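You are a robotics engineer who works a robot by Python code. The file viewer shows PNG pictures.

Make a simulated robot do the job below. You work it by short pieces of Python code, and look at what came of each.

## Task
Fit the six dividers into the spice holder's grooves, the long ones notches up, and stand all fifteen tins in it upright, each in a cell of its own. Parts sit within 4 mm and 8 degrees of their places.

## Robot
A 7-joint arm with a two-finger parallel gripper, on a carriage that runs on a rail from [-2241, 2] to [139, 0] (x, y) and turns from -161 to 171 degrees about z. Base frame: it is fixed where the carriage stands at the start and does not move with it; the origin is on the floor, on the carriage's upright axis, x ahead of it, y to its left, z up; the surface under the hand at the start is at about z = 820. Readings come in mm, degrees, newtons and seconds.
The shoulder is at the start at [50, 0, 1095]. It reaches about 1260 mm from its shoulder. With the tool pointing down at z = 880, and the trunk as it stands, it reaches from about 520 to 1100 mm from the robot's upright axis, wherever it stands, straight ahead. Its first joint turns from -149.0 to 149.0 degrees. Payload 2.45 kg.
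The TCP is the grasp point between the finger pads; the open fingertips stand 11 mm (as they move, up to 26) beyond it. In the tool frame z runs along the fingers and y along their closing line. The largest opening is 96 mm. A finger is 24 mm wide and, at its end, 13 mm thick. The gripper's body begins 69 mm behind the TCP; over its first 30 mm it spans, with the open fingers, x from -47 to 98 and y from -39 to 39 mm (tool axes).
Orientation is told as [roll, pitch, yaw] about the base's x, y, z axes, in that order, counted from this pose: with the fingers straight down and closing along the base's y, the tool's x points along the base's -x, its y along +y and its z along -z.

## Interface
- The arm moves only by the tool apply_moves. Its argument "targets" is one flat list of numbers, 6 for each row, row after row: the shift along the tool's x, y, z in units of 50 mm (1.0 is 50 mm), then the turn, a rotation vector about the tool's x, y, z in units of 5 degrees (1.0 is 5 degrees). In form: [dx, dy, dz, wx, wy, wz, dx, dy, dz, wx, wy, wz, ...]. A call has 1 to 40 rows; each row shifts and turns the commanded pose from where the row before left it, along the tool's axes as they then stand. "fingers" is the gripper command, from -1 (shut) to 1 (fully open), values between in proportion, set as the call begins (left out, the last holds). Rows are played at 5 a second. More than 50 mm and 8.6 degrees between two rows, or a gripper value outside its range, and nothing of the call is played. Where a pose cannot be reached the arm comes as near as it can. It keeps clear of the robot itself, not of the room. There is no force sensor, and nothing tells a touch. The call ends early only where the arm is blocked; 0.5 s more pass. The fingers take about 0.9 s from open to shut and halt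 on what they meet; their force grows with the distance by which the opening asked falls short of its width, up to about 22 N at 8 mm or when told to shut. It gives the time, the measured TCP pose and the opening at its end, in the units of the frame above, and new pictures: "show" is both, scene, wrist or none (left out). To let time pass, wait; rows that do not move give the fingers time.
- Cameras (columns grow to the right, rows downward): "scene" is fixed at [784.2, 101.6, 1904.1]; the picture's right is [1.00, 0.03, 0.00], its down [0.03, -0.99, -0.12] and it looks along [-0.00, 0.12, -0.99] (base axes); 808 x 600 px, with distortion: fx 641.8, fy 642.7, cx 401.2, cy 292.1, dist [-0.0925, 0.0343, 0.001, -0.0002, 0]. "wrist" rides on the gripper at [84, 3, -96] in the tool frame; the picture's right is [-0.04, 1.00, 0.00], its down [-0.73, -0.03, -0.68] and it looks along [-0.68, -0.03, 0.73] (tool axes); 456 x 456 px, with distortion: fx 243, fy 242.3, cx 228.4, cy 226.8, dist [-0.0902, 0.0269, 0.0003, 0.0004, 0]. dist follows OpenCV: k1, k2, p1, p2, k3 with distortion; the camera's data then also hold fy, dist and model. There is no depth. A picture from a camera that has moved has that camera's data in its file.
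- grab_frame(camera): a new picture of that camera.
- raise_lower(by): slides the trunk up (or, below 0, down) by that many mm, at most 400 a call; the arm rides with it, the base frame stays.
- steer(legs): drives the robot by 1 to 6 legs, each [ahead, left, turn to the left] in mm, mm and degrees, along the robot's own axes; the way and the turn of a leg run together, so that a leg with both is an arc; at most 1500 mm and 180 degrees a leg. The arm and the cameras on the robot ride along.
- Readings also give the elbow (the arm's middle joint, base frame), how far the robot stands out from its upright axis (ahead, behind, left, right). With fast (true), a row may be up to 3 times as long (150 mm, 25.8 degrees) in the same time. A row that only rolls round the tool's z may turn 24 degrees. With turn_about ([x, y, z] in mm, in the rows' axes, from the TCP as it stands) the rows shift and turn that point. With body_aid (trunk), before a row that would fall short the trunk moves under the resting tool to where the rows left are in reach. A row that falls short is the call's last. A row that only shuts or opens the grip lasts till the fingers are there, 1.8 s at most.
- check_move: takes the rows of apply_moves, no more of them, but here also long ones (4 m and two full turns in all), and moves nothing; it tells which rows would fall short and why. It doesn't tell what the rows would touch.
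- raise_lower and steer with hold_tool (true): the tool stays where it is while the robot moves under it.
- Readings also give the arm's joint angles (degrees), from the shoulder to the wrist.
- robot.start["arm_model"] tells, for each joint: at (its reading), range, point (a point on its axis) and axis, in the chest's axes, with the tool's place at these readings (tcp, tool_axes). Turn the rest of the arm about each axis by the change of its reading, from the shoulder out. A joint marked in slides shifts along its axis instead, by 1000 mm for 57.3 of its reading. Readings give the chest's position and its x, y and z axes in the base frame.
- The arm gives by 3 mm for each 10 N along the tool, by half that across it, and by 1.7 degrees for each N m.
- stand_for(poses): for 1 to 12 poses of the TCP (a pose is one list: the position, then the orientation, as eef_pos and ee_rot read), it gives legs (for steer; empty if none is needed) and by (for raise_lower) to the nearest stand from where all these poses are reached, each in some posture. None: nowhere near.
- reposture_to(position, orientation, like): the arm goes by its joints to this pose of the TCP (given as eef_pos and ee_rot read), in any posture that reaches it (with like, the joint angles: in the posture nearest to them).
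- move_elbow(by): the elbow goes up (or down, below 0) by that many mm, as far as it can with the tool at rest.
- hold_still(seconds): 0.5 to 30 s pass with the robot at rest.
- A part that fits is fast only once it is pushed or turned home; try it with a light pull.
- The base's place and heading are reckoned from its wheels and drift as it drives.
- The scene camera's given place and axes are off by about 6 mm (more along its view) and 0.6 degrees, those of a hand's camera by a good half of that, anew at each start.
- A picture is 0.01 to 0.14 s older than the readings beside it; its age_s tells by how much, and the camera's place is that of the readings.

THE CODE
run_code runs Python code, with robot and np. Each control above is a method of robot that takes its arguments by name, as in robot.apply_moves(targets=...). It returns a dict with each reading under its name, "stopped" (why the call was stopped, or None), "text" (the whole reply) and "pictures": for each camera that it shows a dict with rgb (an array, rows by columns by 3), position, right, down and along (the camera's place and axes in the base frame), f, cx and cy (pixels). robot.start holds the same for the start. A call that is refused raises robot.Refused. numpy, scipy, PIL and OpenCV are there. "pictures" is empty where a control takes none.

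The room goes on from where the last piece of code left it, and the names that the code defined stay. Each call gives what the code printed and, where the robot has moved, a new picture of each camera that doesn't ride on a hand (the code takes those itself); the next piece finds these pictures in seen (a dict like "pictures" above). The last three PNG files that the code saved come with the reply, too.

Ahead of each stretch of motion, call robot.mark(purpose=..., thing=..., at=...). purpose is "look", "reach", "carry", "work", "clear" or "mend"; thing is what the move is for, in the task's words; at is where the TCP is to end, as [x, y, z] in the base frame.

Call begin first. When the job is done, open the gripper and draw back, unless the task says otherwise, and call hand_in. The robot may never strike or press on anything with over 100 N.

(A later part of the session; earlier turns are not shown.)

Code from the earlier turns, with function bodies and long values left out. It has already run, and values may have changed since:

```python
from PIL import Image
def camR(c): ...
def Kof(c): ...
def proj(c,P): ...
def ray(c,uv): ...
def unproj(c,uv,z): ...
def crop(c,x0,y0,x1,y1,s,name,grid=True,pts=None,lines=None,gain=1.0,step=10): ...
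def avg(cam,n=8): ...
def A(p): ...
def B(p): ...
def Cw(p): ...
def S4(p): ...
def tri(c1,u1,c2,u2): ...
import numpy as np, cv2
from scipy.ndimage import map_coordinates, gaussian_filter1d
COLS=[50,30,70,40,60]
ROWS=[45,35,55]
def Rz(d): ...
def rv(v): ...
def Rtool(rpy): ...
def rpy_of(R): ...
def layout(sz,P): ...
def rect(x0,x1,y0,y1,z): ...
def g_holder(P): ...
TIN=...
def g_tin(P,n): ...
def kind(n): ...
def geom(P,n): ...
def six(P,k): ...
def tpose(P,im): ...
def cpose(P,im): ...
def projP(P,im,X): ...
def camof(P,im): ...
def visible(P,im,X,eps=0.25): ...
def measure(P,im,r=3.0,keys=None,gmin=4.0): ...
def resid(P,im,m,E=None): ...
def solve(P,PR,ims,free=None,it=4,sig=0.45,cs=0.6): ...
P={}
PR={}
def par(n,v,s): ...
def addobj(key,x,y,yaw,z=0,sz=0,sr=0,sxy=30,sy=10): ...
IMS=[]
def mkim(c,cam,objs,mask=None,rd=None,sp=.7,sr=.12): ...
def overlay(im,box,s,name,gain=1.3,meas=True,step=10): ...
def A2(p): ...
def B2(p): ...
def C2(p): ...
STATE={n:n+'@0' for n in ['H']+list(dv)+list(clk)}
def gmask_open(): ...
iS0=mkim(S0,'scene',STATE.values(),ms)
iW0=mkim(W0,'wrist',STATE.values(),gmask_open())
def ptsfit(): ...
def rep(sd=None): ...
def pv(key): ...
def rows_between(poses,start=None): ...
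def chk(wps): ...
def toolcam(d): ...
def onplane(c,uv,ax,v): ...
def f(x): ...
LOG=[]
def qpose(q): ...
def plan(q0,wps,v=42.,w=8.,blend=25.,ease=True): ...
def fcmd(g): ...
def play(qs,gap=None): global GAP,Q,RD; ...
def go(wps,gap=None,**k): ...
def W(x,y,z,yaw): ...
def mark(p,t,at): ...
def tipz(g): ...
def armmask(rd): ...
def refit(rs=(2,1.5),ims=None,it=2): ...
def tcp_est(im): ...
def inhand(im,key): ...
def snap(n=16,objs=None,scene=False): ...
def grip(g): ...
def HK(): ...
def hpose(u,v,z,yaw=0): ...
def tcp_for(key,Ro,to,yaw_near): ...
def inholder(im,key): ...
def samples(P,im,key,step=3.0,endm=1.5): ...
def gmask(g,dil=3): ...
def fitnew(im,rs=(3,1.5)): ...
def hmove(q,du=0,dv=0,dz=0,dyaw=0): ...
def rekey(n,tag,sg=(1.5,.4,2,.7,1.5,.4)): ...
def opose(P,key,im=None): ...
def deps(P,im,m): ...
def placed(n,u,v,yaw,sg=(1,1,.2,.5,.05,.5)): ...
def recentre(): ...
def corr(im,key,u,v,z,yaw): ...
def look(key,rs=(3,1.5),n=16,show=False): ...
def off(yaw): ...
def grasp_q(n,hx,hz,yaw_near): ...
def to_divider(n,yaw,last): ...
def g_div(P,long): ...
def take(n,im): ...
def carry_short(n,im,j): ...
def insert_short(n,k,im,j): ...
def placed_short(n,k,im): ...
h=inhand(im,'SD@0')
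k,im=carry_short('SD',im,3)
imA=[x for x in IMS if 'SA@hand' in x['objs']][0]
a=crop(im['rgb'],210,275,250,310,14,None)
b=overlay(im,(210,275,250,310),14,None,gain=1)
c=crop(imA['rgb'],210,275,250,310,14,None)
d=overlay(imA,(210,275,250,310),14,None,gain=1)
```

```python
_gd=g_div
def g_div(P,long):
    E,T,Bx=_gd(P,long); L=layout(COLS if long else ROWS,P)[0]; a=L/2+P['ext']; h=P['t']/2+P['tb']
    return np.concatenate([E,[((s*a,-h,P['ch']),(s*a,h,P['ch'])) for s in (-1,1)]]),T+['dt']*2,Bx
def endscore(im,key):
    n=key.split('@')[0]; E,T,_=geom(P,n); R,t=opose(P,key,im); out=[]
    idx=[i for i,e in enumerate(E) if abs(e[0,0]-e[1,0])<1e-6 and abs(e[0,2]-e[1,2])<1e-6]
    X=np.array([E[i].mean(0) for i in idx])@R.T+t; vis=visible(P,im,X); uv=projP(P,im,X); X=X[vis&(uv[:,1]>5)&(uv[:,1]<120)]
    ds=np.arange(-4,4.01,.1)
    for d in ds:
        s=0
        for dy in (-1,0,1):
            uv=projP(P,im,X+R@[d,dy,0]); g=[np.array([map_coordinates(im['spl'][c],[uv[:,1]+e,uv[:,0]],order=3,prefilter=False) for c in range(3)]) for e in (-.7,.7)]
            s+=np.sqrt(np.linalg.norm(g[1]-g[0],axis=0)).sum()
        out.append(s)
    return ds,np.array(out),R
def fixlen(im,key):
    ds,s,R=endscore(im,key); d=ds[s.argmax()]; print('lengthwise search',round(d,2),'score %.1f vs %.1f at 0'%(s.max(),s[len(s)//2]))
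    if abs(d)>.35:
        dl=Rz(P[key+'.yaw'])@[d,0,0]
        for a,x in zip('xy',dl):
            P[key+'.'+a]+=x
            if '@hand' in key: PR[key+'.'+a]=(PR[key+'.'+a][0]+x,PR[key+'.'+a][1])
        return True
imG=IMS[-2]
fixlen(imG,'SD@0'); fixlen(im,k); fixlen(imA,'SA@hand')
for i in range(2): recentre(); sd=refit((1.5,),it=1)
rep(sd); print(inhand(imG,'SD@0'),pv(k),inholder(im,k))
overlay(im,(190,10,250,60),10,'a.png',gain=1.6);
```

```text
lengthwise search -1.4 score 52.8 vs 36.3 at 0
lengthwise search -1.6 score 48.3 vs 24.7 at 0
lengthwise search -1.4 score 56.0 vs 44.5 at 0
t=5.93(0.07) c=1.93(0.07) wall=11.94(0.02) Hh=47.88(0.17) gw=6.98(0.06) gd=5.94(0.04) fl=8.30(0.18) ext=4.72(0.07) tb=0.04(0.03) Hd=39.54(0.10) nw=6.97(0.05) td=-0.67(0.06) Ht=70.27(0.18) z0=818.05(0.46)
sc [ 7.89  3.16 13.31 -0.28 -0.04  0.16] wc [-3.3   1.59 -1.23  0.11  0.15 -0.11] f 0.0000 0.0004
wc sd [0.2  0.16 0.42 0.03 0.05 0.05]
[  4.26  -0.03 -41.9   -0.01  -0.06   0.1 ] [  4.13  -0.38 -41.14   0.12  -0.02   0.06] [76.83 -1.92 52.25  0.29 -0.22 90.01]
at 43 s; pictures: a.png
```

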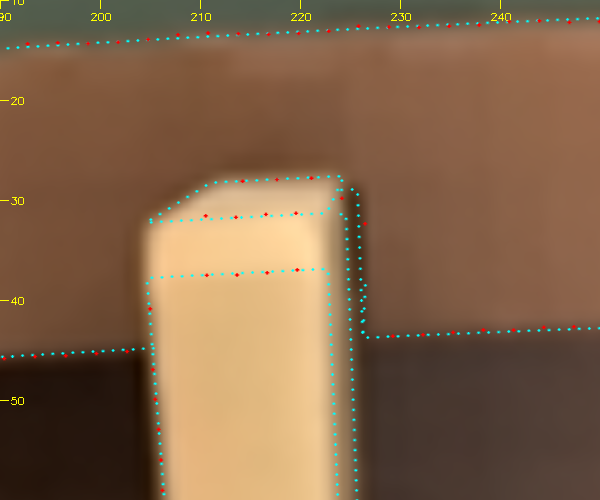

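```python
P['SA@hand.x']=4.7; PR['SA@hand.x']=(4.7,.7)
for i in range(2): recentre(); sd=refit((1.5,),it=1)
rep(sd); print(pv('SA@hand'),inhand(imG,'SD@0'),pv(k),inholder(im,k))
k,im=insert_short('SD',k,im,3)
overlay(im,(190,10,250,60),10,'b.png',gain=1.6);
```

```text
t=5.92(0.07) c=1.94(0.07) wall=11.94(0.02) Hh=47.88(0.17) gw=6.98(0.05) gd=5.94(0.04) fl=8.30(0.18) ext=4.81(0.06) tb=0.04(0.03) Hd=39.54(0.10) nw=6.96(0.05) td=-0.67(0.06) Ht=70.28(0.18) z0=818.29(0.44)
sc [ 7.77  3.27 13.1  -0.28 -0.03  0.16] wc [-3.31  1.59 -1.46  0.11  0.15 -0.11] f 0.0000 0.0004
wc sd [0.2  0.16 0.4  0.03 0.05 0.05]
[  4.78  -0.25 -41.29   0.03   0.12   0.02] [  4.36  -0.04 -41.64  -0.02  -0.07   0.08] [  4.24  -0.38 -41.02   0.12  -0.03   0.06] [76.83 -1.82 52.15  0.29 -0.22 90.01]
t=43.2 rows=1 Q [816.35 207.55 908.96   0.     0.    44.98] err [-0.75 -0.55  0.14  0.1  -0.2  -0.08] gap 5.9 
in holder [77.09 -0.37 49.82  0.28 -0.25 90.02] in hand [  4.23  -0.37 -41.01   0.12  -0.02   0.06] err [-0.62  0.39  0.06  0.16 -0.23 -0.02]
t=44.3 rows=3 Q [816.33 207.95 902.91   0.     0.    44.96] err [-1.33  0.45 -0.21  0.1  -0.3  -0.06] gap 5.9 
in holder [76.5   0.45 42.97  0.23 -0.23 89.98] in hand [  4.17  -0.38 -40.95   0.1    0.02   0.04] err [-0.4   1.06 -0.77  0.14 -0.25  0.  ]
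t=45.6 rows=5 Q [816.14 207.36 866.62   0.     0.    44.98] err [-0.14  1.04  1.68  0.   -0.2  -0.08] gap 5.9 
in holder [76.45 -0.03  8.76  0.16 -0.19 89.9 ] in hand [  4.15  -0.35 -40.76   0.06   0.1   -0.04] err [-0.56  1.28  1.12  0.1  -0.29 -0.02]
at 46 s; pictures: scene, a.png, b.png
```

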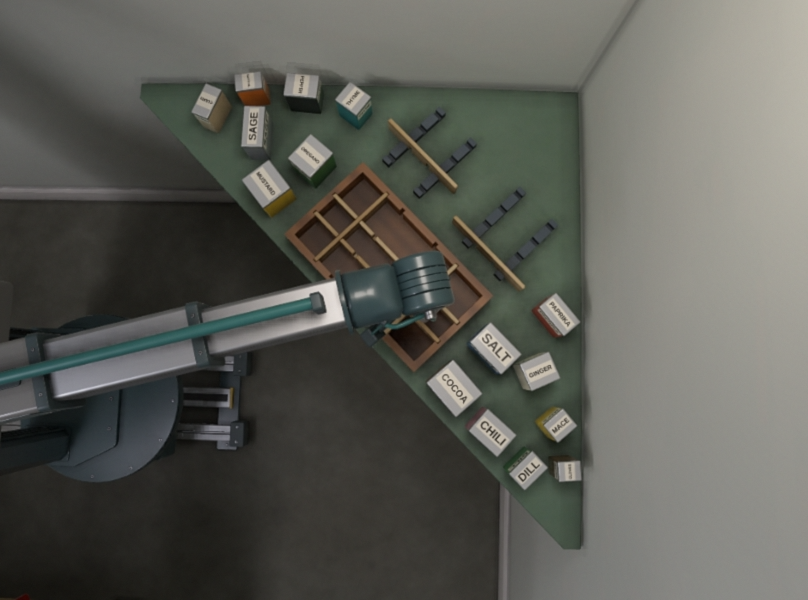

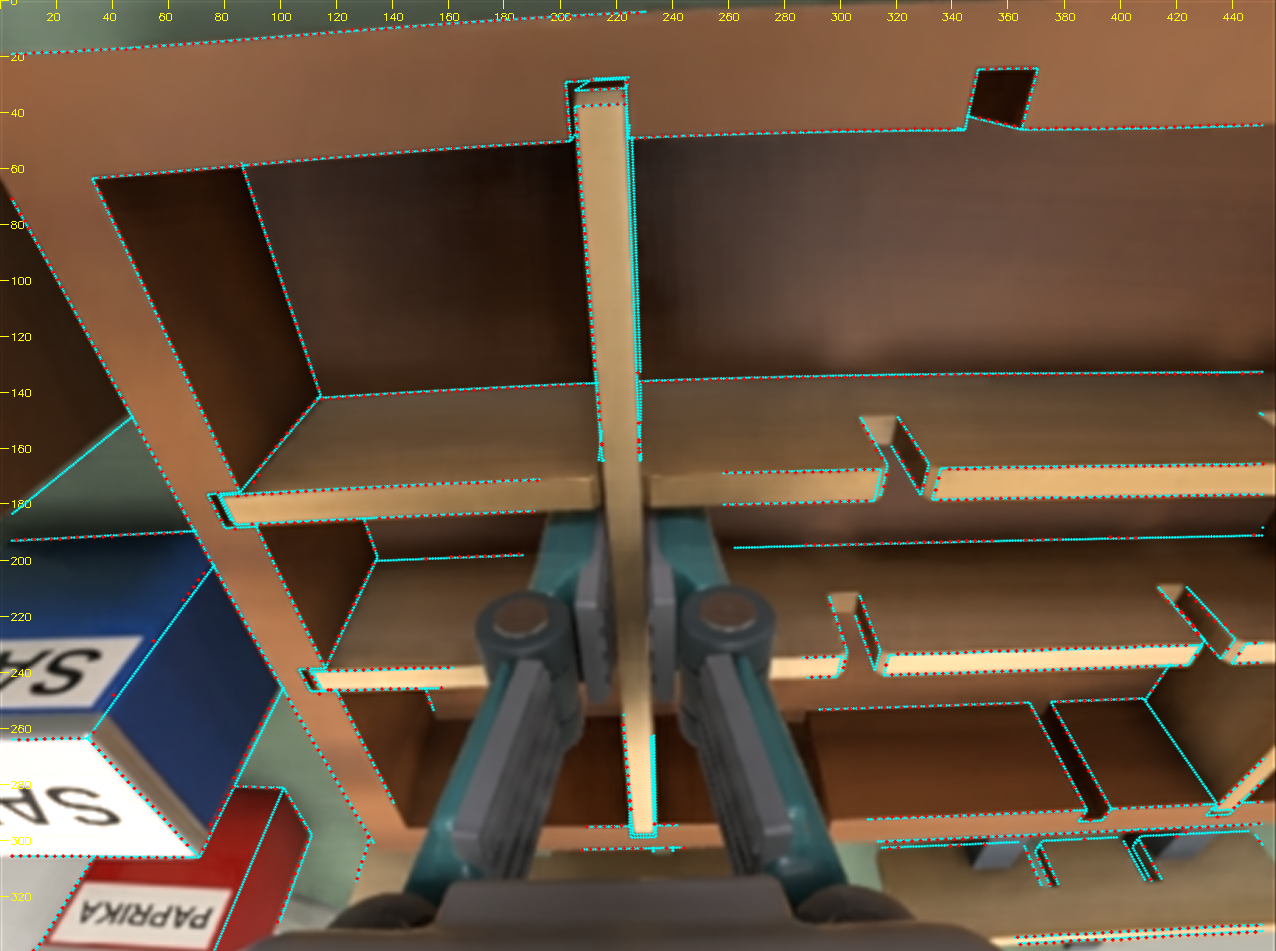

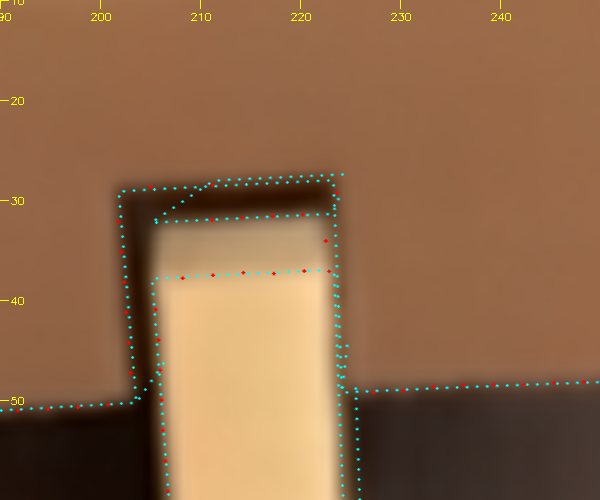

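```python
placed_short('SD',k,im)
im=to_divider('SC',-45,'short divider')
if fixlen(im,'SC@0'): fitnew(im,(1.5,))
h=inhand(im,'SC@0'); print(h); assert abs(h[1])<1.5 and abs(h[5])<1
b=overlay(im,(190,10,250,60),10,None,gain=1.6)
k,im=carry_short('SC',im,2)
Image.fromarray(np.hstack([b,overlay(im,(190,10,250,60),10,None,gain=1.6)])).save('b.png')
```

```text
t=46.2 rows=1 Q [816.14 207.36 866.62   0.     0.    44.98] err [-1.24  1.14 -2.72  0.   -0.2  -0.08] gap 23.9 
t=49.8 rows=16 Q [925.67 294.61 865.21   0.     0.   -44.96] err [-1.57  1.19  0.99 -0.2   0.1   0.06] gap 23.9 
in hand [  5.89   0.35 -42.29   0.15  -0.16  -0.04] err [-0.59  1.07  0.53 -0.15  0.16  0.03]
lengthwise search 0.0 score 44.8 vs 44.8 at 0
[  5.89   0.35 -42.29   0.15  -0.16  -0.04]
t=50.6 rows=1 Q [925.67 294.61 865.21   0.     0.   -44.96] err [-1.57  1.19  0.89 -0.2   0.1   0.06] gap 5.9 
t=54.2 rows=15 Q [781.25 239.91 911.7    0.     0.    45.03] err [-1.45  0.49 -0.3  -0.1   0.2  -0.13] gap 5.9 
target u 28.94000245153577
in holder [29.33 -0.43 50.24  0.18 -0.12 89.86] in hand [  5.91  -0.46 -42.13   0.15  -0.11   0.06] err [-0.53  0.79 -1.16  0.04 -0.01 -0.21]
at 54 s; pictures: scene, a.png, b.png
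```

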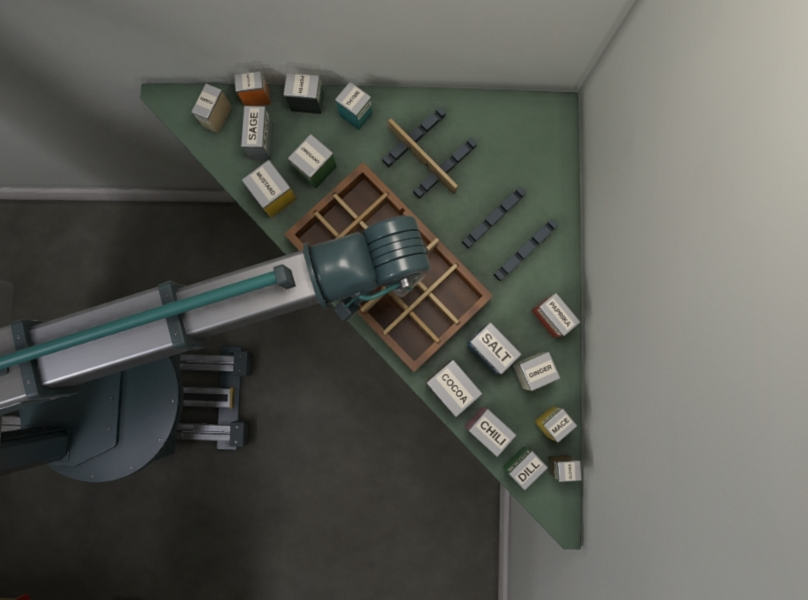

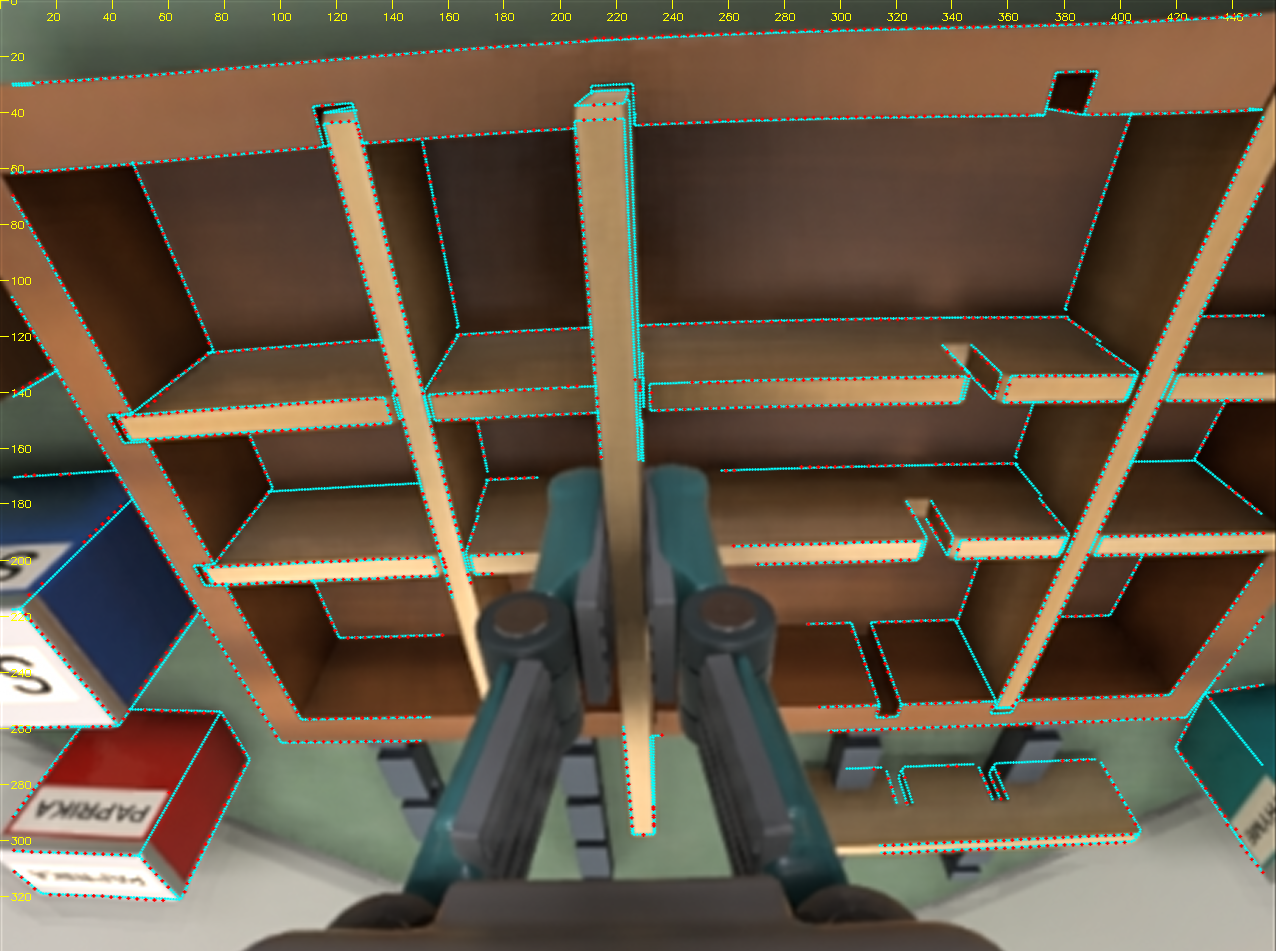

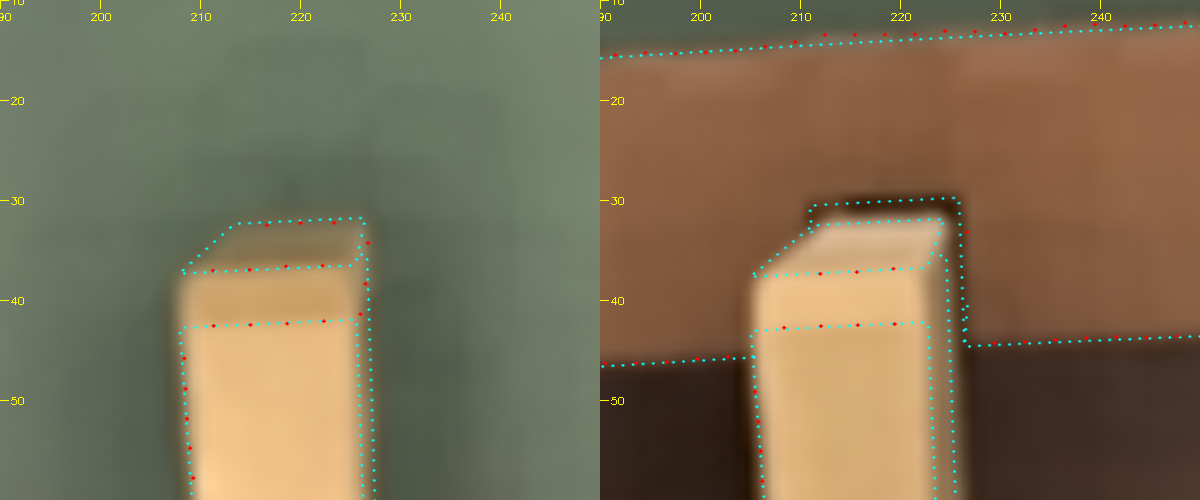

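```python
k,im=insert_short('SC',k,im,2)
overlay(im,(0,0,456,340),2.2,'c.png',step=20)
assert inholder(im,k)[2]<9.5
placed_short('SC',k,im)
im=to_divider('SB',-45,'short divider')
if fixlen(im,'SB@0'): fitnew(im,(1.5,))
h=inhand(im,'SB@0'); print(h); assert abs(h[1])<1.5 and abs(h[5])<1
b=overlay(im,(190,10,250,60),10,None,gain=1.6)
k,im=carry_short('SB',im,1)
Image.fromarray(np.hstack([b,overlay(im,(190,10,250,60),10,None,gain=1.6)])).save('b.png')
```

```text
t=55.2 rows=3 Q [781.21 240.42 905.24   0.     0.    45.17] err [-0.11 -0.62  0.86 -0.1   0.2  -0.27] gap 5.9 
in holder [28.76  0.   45.13  0.12  0.1  89.92] in hand [  5.73  -0.46 -41.78   0.11   0.1    0.08] err [-0.48  1.13 -0.14  0.01  0.   -0.31]
t=56.4 rows=5 Q [781.26 240.22 866.83   0.     0.    45.25] err [-0.56 -0.42  1.27  0.    0.1  -0.15] gap 5.9 
in holder [29.19 -0.44  8.78  0.16 -0.04 90.05] in hand [  5.72  -0.38 -41.6    0.05  -0.01  -0.02] err [-0.42  0.53  1.76  0.11 -0.03 -0.16]
t=57.1 rows=1 Q [781.26 240.22 866.83   0.     0.    45.25] err [-0.26 -0.92 -1.63  0.    0.1  -0.15] gap 23.9 
t=60.8 rows=16 Q [813.6  458.99 865.22   0.     0.   -45.07] err [-1.8   3.01  0.18  0.    0.3  -0.03] gap 23.9 
in hand [  6.67  -1.17 -41.55  -0.02  -0.27   0.04] err [-0.39  2.7  -0.22  0.02  0.27 -0.03]
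lengthwise search 0.0 score 39.4 vs 39.4 at 0
[  6.67  -1.17 -41.55  -0.02  -0.27   0.04]
t=61.6 rows=1 Q [813.6  458.99 865.22   0.     0.   -45.07] err [-1.9   3.11 -0.02  0.    0.3  -0.03] gap 5.8 
t=65.1 rows=15 Q [725.75 294.4  910.9    0.     0.    45.02] err [-1.25 -0.3   0.3   0.1  -0.2  -0.22] gap 5.8 
target u -48.942606101351416
in holder [-50.46   0.55  51.38   0.    -0.51  89.74] in hand [  6.71  -0.1  -41.27  -0.11  -0.2    0.04] err [-1.22  2.3  -0.2   0.11 -0.31 -0.29]
at 65 s; pictures: scene, c.png, a.png, b.png
```

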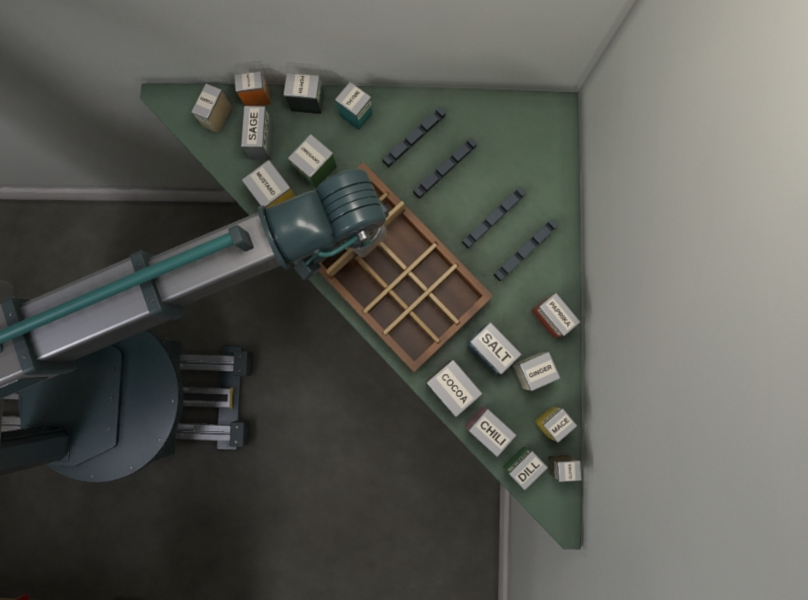

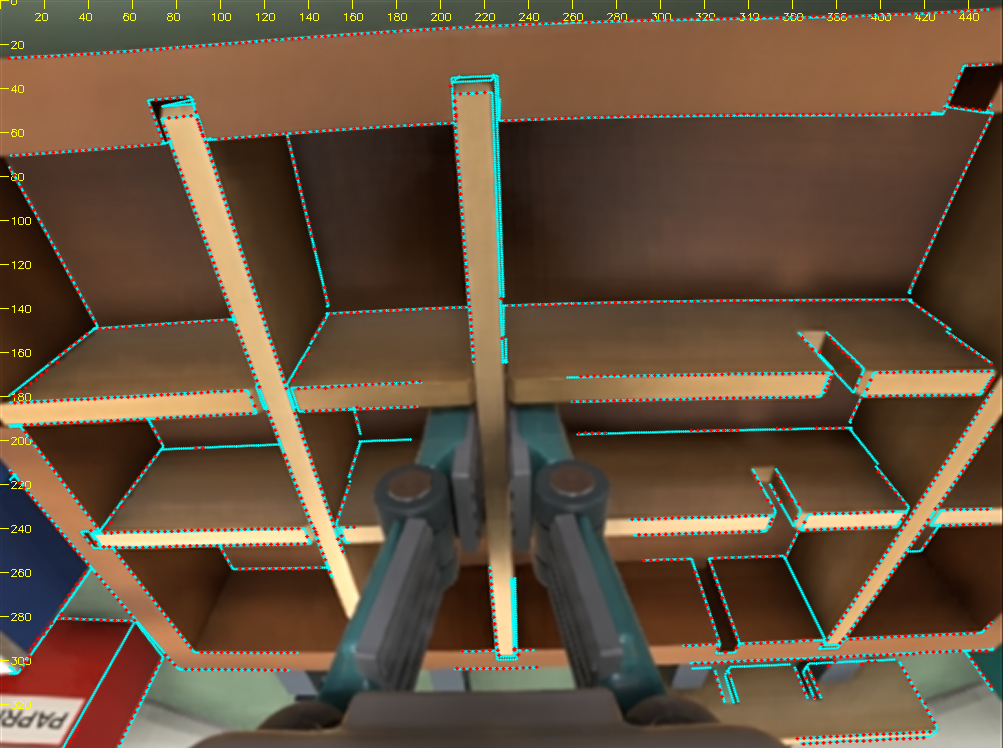

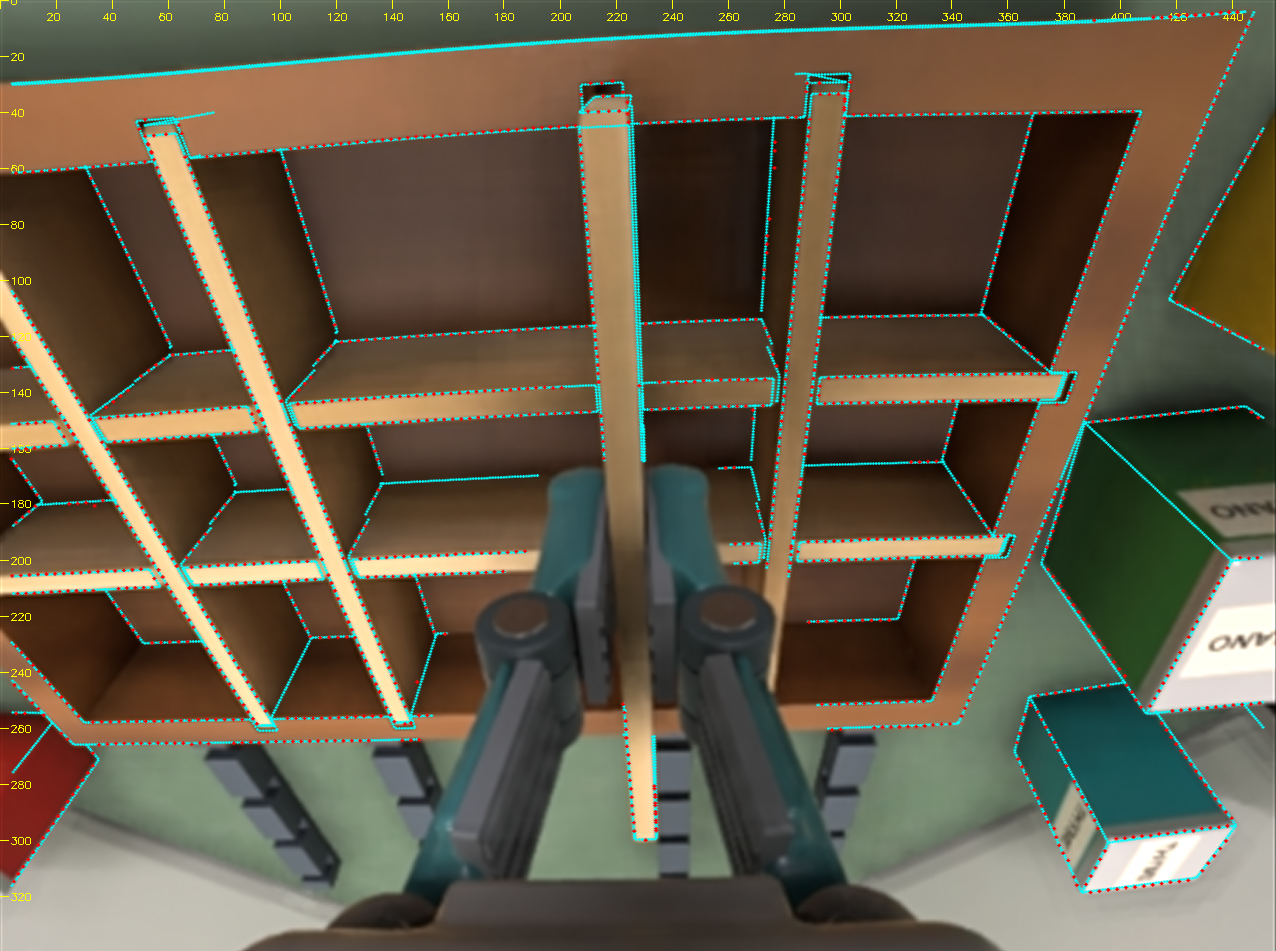

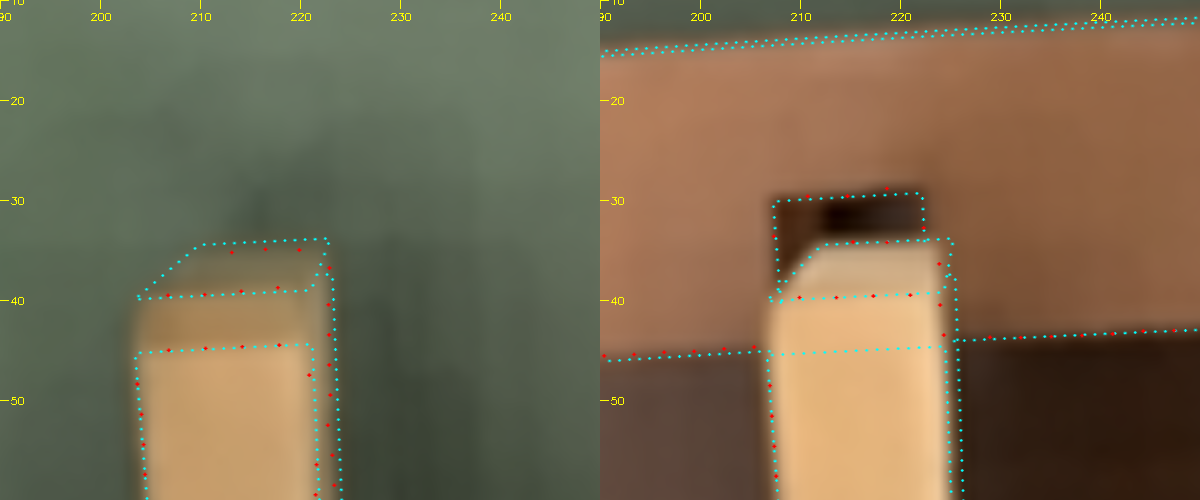

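```python
k,im=insert_short('SB',k,im,1)
for i in range(2): recentre(); sd=refit((1.5,),it=1)
rep(sd); print(inholder(im,k))
for n,key in STATE.items(): print(key,pv(key))
```

```text
t=65.7 rows=1 Q [726.37 292.87 909.59   0.     0.    45.28] err [-1.17  0.83  0.01  0.   -0.1   0.02] gap 5.8 
in holder [-48.42   0.09  50.22  -0.07  -0.54  90.25] in hand [  6.69  -0.13 -41.18  -0.16  -0.21   0.04] err [-0.7   2.1  -0.17  0.09 -0.32 -0.05]
t=66.7 rows=3 Q [725.87 293.1  903.13   0.     0.    45.03] err [-1.47  0.8   0.07  0.   -0.1   0.17] gap 5.8 
in holder [-49.05  -0.59  43.54  -0.05  -0.6   90.13] in hand [  6.7   -0.18 -41.09  -0.16  -0.28  -0.02] err [-1.17  1.88 -0.48  0.1  -0.33  0.14]
t=68.0 rows=5 Q [726.29 293.37 866.32   0.     0.    44.9 ] err [-1.09  1.53  1.18 -0.1   0.1  -0.1 ] gap 5.8 
in holder [-48.39  -0.22   9.09   0.05  -0.22  89.88] in hand [  6.69  -0.32 -40.66  -0.06  -0.13   0.09] err [-0.9   1.65  1.49  0.1  -0.09 -0.09]
t=5.96(0.06) c=1.93(0.06) wall=11.97(0.02) Hh=47.85(0.13) gw=6.98(0.05) gd=5.95(0.03) fl=8.34(0.13) ext=4.90(0.04) tb=0.04(0.03) Hd=39.56(0.08) nw=7.02(0.04) td=-0.73(0.05) Ht=70.31(0.13) z0=818.12(0.33)
sc [ 7.6   3.32 12.84 -0.28 -0.02  0.13] wc [-3.26  1.59 -1.42  0.11  0.15 -0.11] f 0.0000 0.0009
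wc sd [0.17 0.13 0.31 0.02 0.04 0.04]
[-48.39  -0.19   9.47   0.04  -0.28  89.89]
H@0 [764.73 265.56   0.     0.     0.   -44.98]
SA@in [-87.41   0.16  -0.09   0.33   0.    90.01]
SB@handc [  6.72  -0.31 -40.24  -0.07  -0.19   0.09]
SC@in [29.33 -0.33  0.04 -0.42  0.01 90.1 ]
SD@in [76.7  -0.01 -0.09 -0.46  0.   89.9 ]
L1@in [  0.22 -26.45   0.18   0.29  -0.01   0.04]
L2@in [-0.12 16.85  0.    0.55  0.01  0.15]
SAFFRON@0 [523.8  565.37   0.     0.     0.   -81.3 ]
PEPPER@0 [613.01 559.15   0.     0.     0.    85.8 ]
THYME@0 [699.73 538.12   0.     0.     0.    55.  ]
SAGE@0 [537.13 486.89   0.     0.     0.    89.65]
OREGANO@0 [634.29 438.31   0.     0.     0.   -39.4 ]
MUSTARD@0 [563.86 389.42   0.     0.     0.   -51.16]
PAPRIKA@0 [1038.77  190.27    0.      0.      0.    -48.22]
SALT@0 [937.58 135.28   0.     0.     0.   -44.8 ]
GINGER@0 [1007.37  100.65    0.      0.      0.     24.37]
COCOA@0 [873.93  71.84   0.     0.     0.   -47.87]
CHILI@0 [933.93   4.64   0.     0.     0.   -41.1 ]
MACE@0 [1039.52   17.91    0.      0.      0.     41.16]
DILL@0 [990.41 -51.74   0.     0.     0.    44.62]
CLOVES@0 [1054.35  -51.58    0.      0.      0.    -85.34]
CUMIN@0 [456.17 530.19   0.     0.     0.   -21.75]
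at 68 s; pictures: scene, a.png
```

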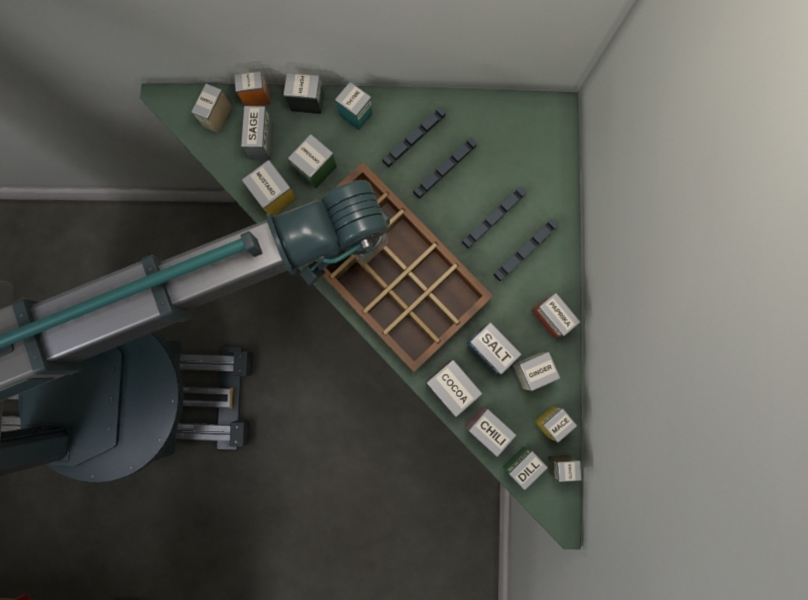

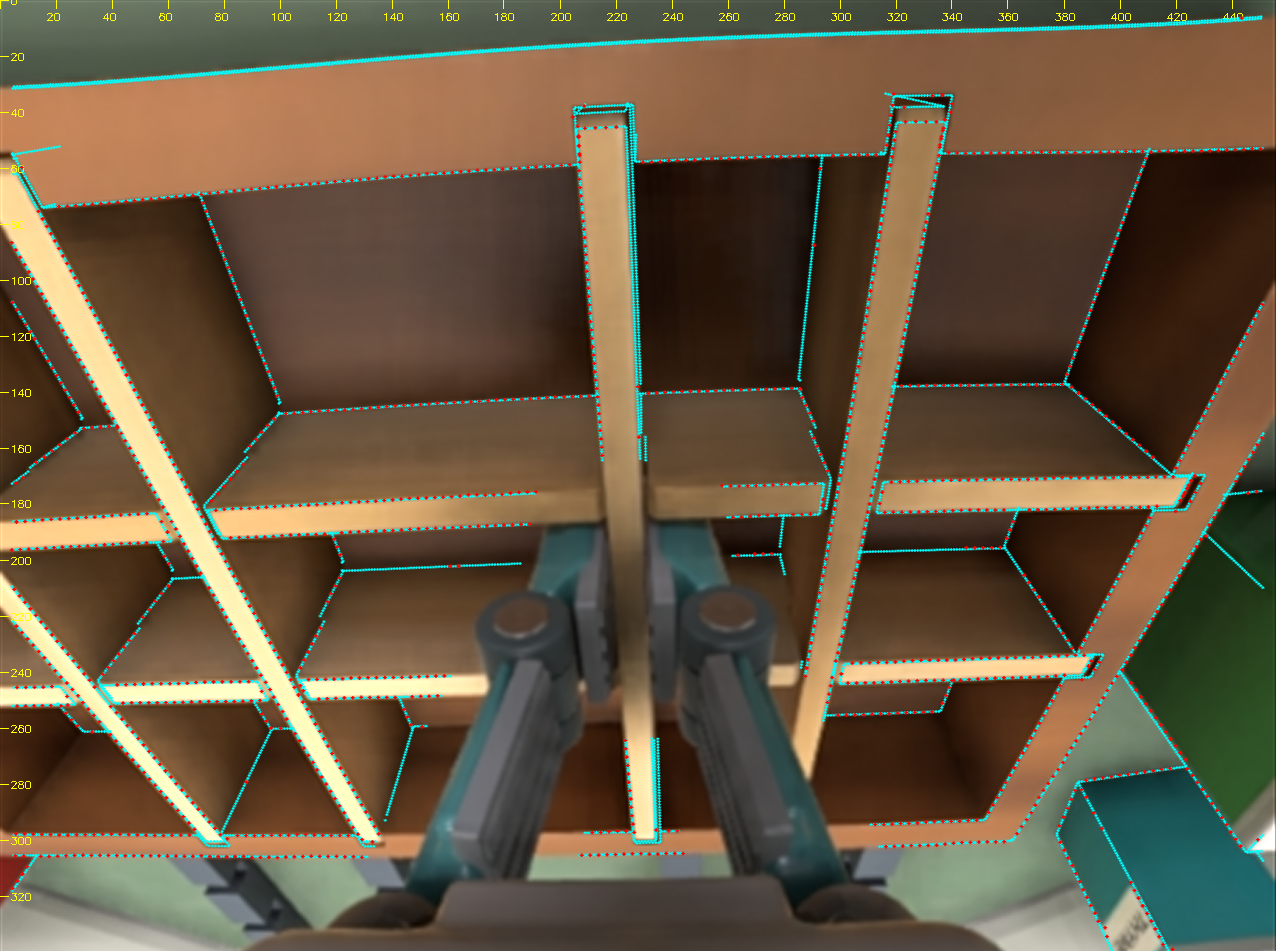

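```python
cS=camof(P,iS0); S2=avg('scene',8)
a=crop(S2,560,380,600,500,8,None,gain=1.3); b=crop(S2,490,480,530,600,8,None,gain=1.5); c=crop(S2,560,70,600,190,8,None,gain=1.3); d=crop(S2,130,70,170,190,8,None,gain=1.5)
Image.fromarray(np.hstack([a,b,c,d])).save('a.png')
for uv in [(581.3,400),(581.3,520),(579.5,130),(579,93),(150,84.5),(400,87.5),(540,92)]: print(uv,unproj(cS,uv,P['z0']))
for uv in [(499.5,520),(510,520),(100,188),(100,200)]: print(uv,unproj(cS,uv,0),unproj(cS,uv,80))
cW=camof(P,iW0)
for uv in [(282,279),(291,240),(301,170),(314,90),(326,10),(240,279.5),(170,281)]: print(uv,unproj(cW,uv,P['z0']))
seenq=set()
for q,r in LOG:
    key=tuple(np.round(q[[0,1,5]]/10))
    if key in seenq: continue
    seenq.add(key); so=r['stands out']; p=r['eef_pos']; x,y,h=r['robot x, y, heading']
    print(np.round(q[[0,1,2,5]]),r['finger_gap'],'ahead %.1f left %.1f'%(so[0]-p[0],so[2]-p[1]),so,(x,y,h))
```

```text
(581.3, 400) [[1092.54   54.09  818.12]]
(581.3, 520) [[1093.54 -141.58  818.12]]
(579.5, 130) [[1093.98  521.73  818.12]]
(579, 93) [[1094.5   590.85  818.12]]
(150, 84.5) [[327.91 589.69 818.12]]
(400, 87.5) [[776.37 590.34 818.12]]
(540, 92) [[1024.61  589.91  818.12]]
(499.5, 520) [[1085.44 -329.16    0.  ]] [[1073.02 -311.     80.  ]]
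(510, 520) [[1115.84 -328.65    0.  ]] [[1102.13 -310.51   80.  ]]
(100, 188) [[-155.    623.59   -0.  ]] [[-114.94  601.44   80.  ]]
(100, 200) [[-151.38  585.51    0.  ]] [[-111.48  564.97   80.  ]]
(282, 279) [[1089.07  598.88  818.12]]
(291, 240) [[922.66 602.05 818.12]]
(301, 170) [[725.63 595.09 818.12]]
(314, 90) [[580.72 594.14 818.12]]
(326, 10) [[480.45 592.59 818.12]]
(240, 279.5) [[1085.93  474.12  818.12]]
(170, 281) [[1087.23  264.25  818.12]]
[909. 416. 935. -45.] 24.2 ahead 48.9 left 85.4 [959.0, 2451.0, 503.0, 218.0] (-3.6, -0.6, -0.2)
[744. 249. 917. -45.] 6.1 ahead 46.2 left 85.5 [791.0, 2451.0, 335.0, 218.0] (-3.6, -0.6, -0.2)
[743. 249. 904. -45.] 6.1 ahead 49.0 left 86.2 [792.0, 2451.0, 336.0, 218.0] (-3.6, -0.6, -0.2)
[937. 441. 865. -45.] 24.0 ahead 51.4 left 86.8 [988.0, 2451.0, 527.0, 219.0] (-3.6, -0.6, -0.2)
[775. 278. 914. 135.] 5.9 ahead 81.6 left 46.4 [855.0, 2451.0, 325.0, 218.0] (-3.6, -0.6, -0.2)
[779. 276. 910. 135.] 5.9 ahead 81.7 left 46.0 [859.0, 2451.0, 324.0, 219.0] (-3.6, -0.6, -0.2)
[795. 426. 866. 135.] 24.2 ahead 81.2 left 50.6 [876.0, 2451.0, 477.0, 218.0] (-3.6, -0.6, -0.2)
[700. 322. 912.  45.] 5.8 ahead 49.2 left 48.5 [749.0, 2451.0, 372.0, 218.0] (-3.6, -0.6, -0.2)
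[959. 315. 865. 135.] 24.1 ahead 81.9 left 46.3 [1040.0, 2451.0, 361.0, 219.0] (-3.6, -0.6, -0.2)
[815. 206. 911.  45.] 5.9 ahead 46.2 left 117.1 [860.0, 2451.0, 323.0, 218.0] (-3.6, -0.6, -0.2)
[926. 295. 865. -45.] 23.9 ahead 47.9 left 86.2 [972.0, 2451.0, 382.0, 219.0] (-3.6, -0.6, -0.2)
[781. 240. 912.  45.] 5.9 ahead 48.2 left 82.6 [828.0, 2451.0, 323.0, 219.0] (-3.6, -0.6, -0.2)
[814. 459. 865. -45.] 23.9 ahead 52.2 left 86.0 [864.0, 2451.0, 548.0, 218.0] (-3.6, -0.6, -0.2)
[726. 294. 911.  45.] 5.8 ahead 48.5 left 49.9 [773.0, 2451.0, 344.0, 218.0] (-3.6, -0.6, -0.2)
[726. 293. 866.  45.] 5.8 ahead 48.8 left 48.1 [774.0, 2451.0, 343.0, 219.0] (-3.6, -0.6, -0.2)
at 68 s; pictures: a.png
```

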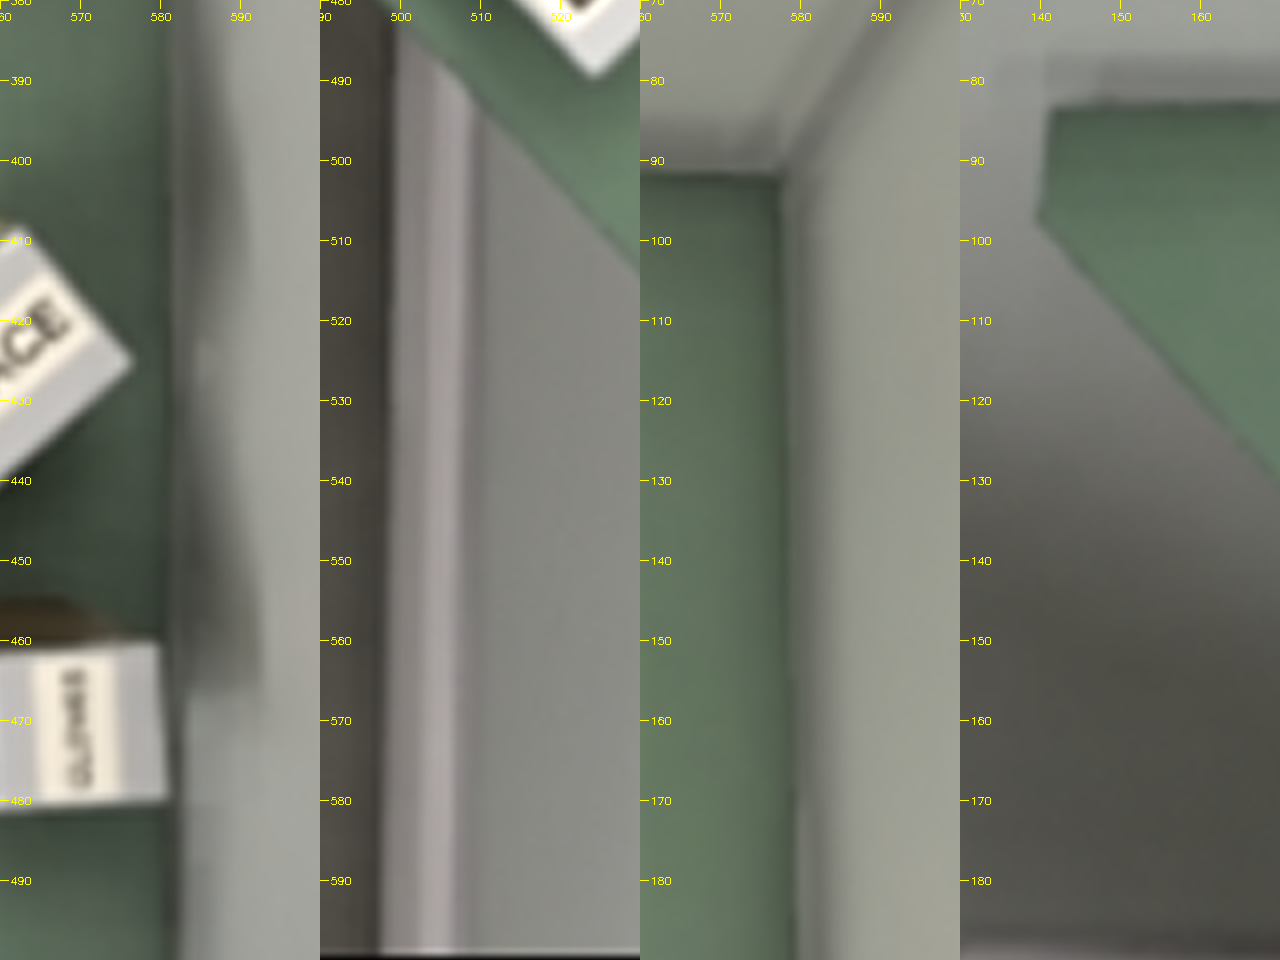

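```python
XW,YW=1091.5,591.
CELL={n:(COLS.index(a),ROWS.index(b)) for n,(a,b) in TIN.items()}
def boxpts(x0,x1,y0,y1,z0,z1,d=4.):
    g=[np.linspace(a,b,max(2,int(abs(b-a)/d)+2)) for a,b in ((x0,x1),(y0,y1),(z0,z1))]; X=np.stack(np.meshgrid(*g,indexing='ij'),-1)
    m=np.ones(X.shape[:3],bool); m[1:-1,1:-1,1:-1]=False; return X[m]
_b=boxpts(-47,45,-39,39,-99,-69,6); _b=_b[(-_b[:,0]+np.abs(_b[:,1]))<=72.5]
_b=np.vstack([_b,[(x,s*y,z) for x,y in ((-47,25),(-33,39)) for s in (-1,1) for z in (-69,-99)],boxpts(45,98,-20,24,-99,-69,6),boxpts(60,106,-20,24,-130,-85,8),
   [(52*np.cos(a),52*np.sin(a),z) for a in np.arange(0,6.3,.2) for z in (-100,-160,-270)]])
def gpts(g):
    tz=tipz(g); h=g/2; F=[]
    for s in (-1,1):
        F+=[boxpts(-12,12,s*h,s*(h+14),tz-46,tz,3),np.array([(x,s*(h+12+9*np.cos(a)),tz-48+9*np.sin(a)) for x in (-16,0,16) for a in np.arange(0,6.3,.5)])]
    return np.vstack(F+[_b])
def sdbox(X,R,t,lo,hi):
    Y=(X-t)@R; d=np.maximum(lo-Y,Y-hi); return (np.linalg.norm(np.maximum(d,0),axis=1)+np.minimum(d.max(1),0)).min()
def tinbox(n): a,b=TIN[n]; a=(a-.7)/2; b=(b-.7)/2; return np.array([-a,-b,0]),np.array([a,b,P['Ht']])
def cellpose(n,dz=0):
    i,j=CELL[n]; return hpose(layout(COLS,P)[1][i],layout(ROWS,P)[1][j],P['fl']+dz)
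def width(n,ax): return TIN[n][0 if ax=='a' else 1]-.7
def gq(R,t,n,ax,yaw,tilt,depth,dx=0):
    "TCP pose for a tin standing at R,t; depth = lowest finger corner under the tin's top"
    w=width(n,ax); tz=tipz(w); th=np.radians(tilt); Rh=Rz(yaw)@rv([0,-tilt,0])
    c=t+[0,0,P['Ht']-depth+11*np.cos(th)+12*abs(np.sin(th))]+Rz(yaw)@[dx,0,0]
    return np.r_[c+Rh@[0,0,tz-11],0,-tilt,yaw]
def gw_(q,g): p,R=qpose(q); return gpts(g)@R.T+p
def wallm(q,g): X=gw_(q,g); return min(XW-X[:,0].max(),YW-X[:,1].max())
DROP=['CLOVES','MACE']
OPT={}
for n in TIN:
    R,t=opose(P,STATE[n]); az=np.degrees(np.arctan2(t[1],t[0]-50)); OPT[n]=[]
    for ax in 'ab':
        for m in (-2,-1,0,1,2):
            y=P[STATE[n]+'.yaw']+(90 if ax=='a' else 0)+180*m
            if abs(y-az)>160: continue
            w=width(n,ax); dep=11 if n in DROP else 22; fw=TIN[n][1 if ax=='a' else 0]
            for tilt,dx in [(0,0),(0,-4)]+[(a,-2 if fw<36 else -4) for a in range(6,32,2)]:
                q=gq(R,t,n,ax,y,tilt,dep,dx); wm=min(wallm(q,w+16),wallm(q,w))
                if wm>=8: break
            else: continue
            X=gw_(q,w+16); near={o:round(sdbox(X,*opose(P,STATE[o]),*tinbox(o)),1) for o in TIN if o!=n}; near={o:d for o,d in near.items() if d<12}
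            OPT[n].append(dict(ax=ax,yaw=y,tilt=tilt,dx=dx,dep=dep,wm=wm,near=near,q=q))
            print(n,CELL[n],ax,'yaw %.0f tilt %d dx %d wall %.0f'%(y,tilt,dx,wm),{k_:float(v) for k_,v in near.items()})
```

```text
GINGER (0, 0) a yaw -66 tilt 0 dx 0 wall 29 {'SALT': 11.5}
GINGER (0, 0) a yaw 114 tilt 0 dx 0 wall 22 {'SALT': 11.5}
GINGER (0, 0) b yaw 24 tilt 0 dx 0 wall 31 {'SALT': 4.3}
DILL (0, 1) a yaw -45 tilt 0 dx 0 wall 49 {'CLOVES': 10.6}
DILL (0, 1) a yaw 135 tilt 0 dx 0 wall 12 {'CLOVES': 10.6}
DILL (0, 1) b yaw -135 tilt 0 dx 0 wall 9 {'CHILI': 10.0}
DILL (0, 1) b yaw 45 tilt 0 dx 0 wall 49 {'CHILI': 10.0}
OREGANO (0, 2) a yaw 51 tilt 0 dx 0 wall 101 {}
OREGANO (0, 2) b yaw -39 tilt 0 dx 0 wall 67 {'MUSTARD': 7.8}
OREGANO (0, 2) b yaw 141 tilt 0 dx 0 wall 99 {'MUSTARD': 7.8}
CLOVES (1, 1) a yaw 5 tilt 12 dx -2 wall 9 {'MACE': 8.4}
SALT (2, 0) a yaw -135 tilt 0 dx 0 wall 62 {'GINGER': -6.7}
SALT (2, 0) a yaw 45 tilt 0 dx 0 wall 97 {'GINGER': -6.7}
SALT (2, 0) b yaw -45 tilt 0 dx 0 wall 102 {}
SALT (2, 0) b yaw 135 tilt 0 dx 0 wall 65 {}
SAGE (2, 1) a yaw -0 tilt 0 dx 0 wall 40 {'SAFFRON': 7.1, 'MUSTARD': 11.5}
SAGE (2, 1) a yaw 180 tilt 0 dx 0 wall 40 {'SAFFRON': 7.1, 'MUSTARD': 11.5}
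SAGE (2, 1) b yaw 90 tilt 0 dx 0 wall 52 {}
COCOA (2, 2) a yaw -138 tilt 0 dx 0 wall 123 {'CHILI': 2.1}
COCOA (2, 2) a yaw 42 tilt 0 dx 0 wall 163 {'CHILI': 2.1}
COCOA (2, 2) b yaw -48 tilt 0 dx 0 wall 165 {}
COCOA (2, 2) b yaw 132 tilt 0 dx 0 wall 132 {}
THYME (3, 0) a yaw 145 tilt 6 dx -4 wall 9 {}
THYME (3, 0) b yaw 55 tilt 6 dx -4 wall 11 {}
MACE (3, 1) a yaw -49 tilt 6 dx -2 wall 8 {}
MACE (3, 1) b yaw 41 tilt 6 dx -4 wall 10 {}
PEPPER (3, 2) b yaw 86 tilt 14 dx -4 wall 8 {'THYME': 9.9}
CHILI (4, 0) a yaw -131 tilt 0 dx 0 wall 70 {'DILL': 10.3, 'COCOA': 2.7}
CHILI (4, 0) a yaw 49 tilt 0 dx 0 wall 103 {'DILL': 10.3, 'COCOA': 2.7}
CHILI (4, 0) b yaw -41 tilt 0 dx 0 wall 106 {}
CHILI (4, 0) b yaw 139 tilt 0 dx 0 wall 65 {}
PAPRIKA (4, 1) a yaw 42 tilt 10 dx -2 wall 9 {}
PAPRIKA (4, 1) b yaw -48 tilt 6 dx -4 wall 10 {}
MUSTARD (4, 2) a yaw 39 tilt 0 dx 0 wall 146 {}
MUSTARD (4, 2) b yaw -51 tilt 0 dx 0 wall 104 {'OREGANO': 4.8}
MUSTARD (4, 2) b yaw 129 tilt 0 dx 0 wall 149 {'OREGANO': 4.8}
CUMIN (1, 2) a yaw 68 tilt 0 dx -4 wall 12 {}
CUMIN (1, 2) b yaw 158 tilt 18 dx -2 wall 8 {'SAFFRON': 9.9}
at 68 s; pictures: none, as the robot has not moved
```

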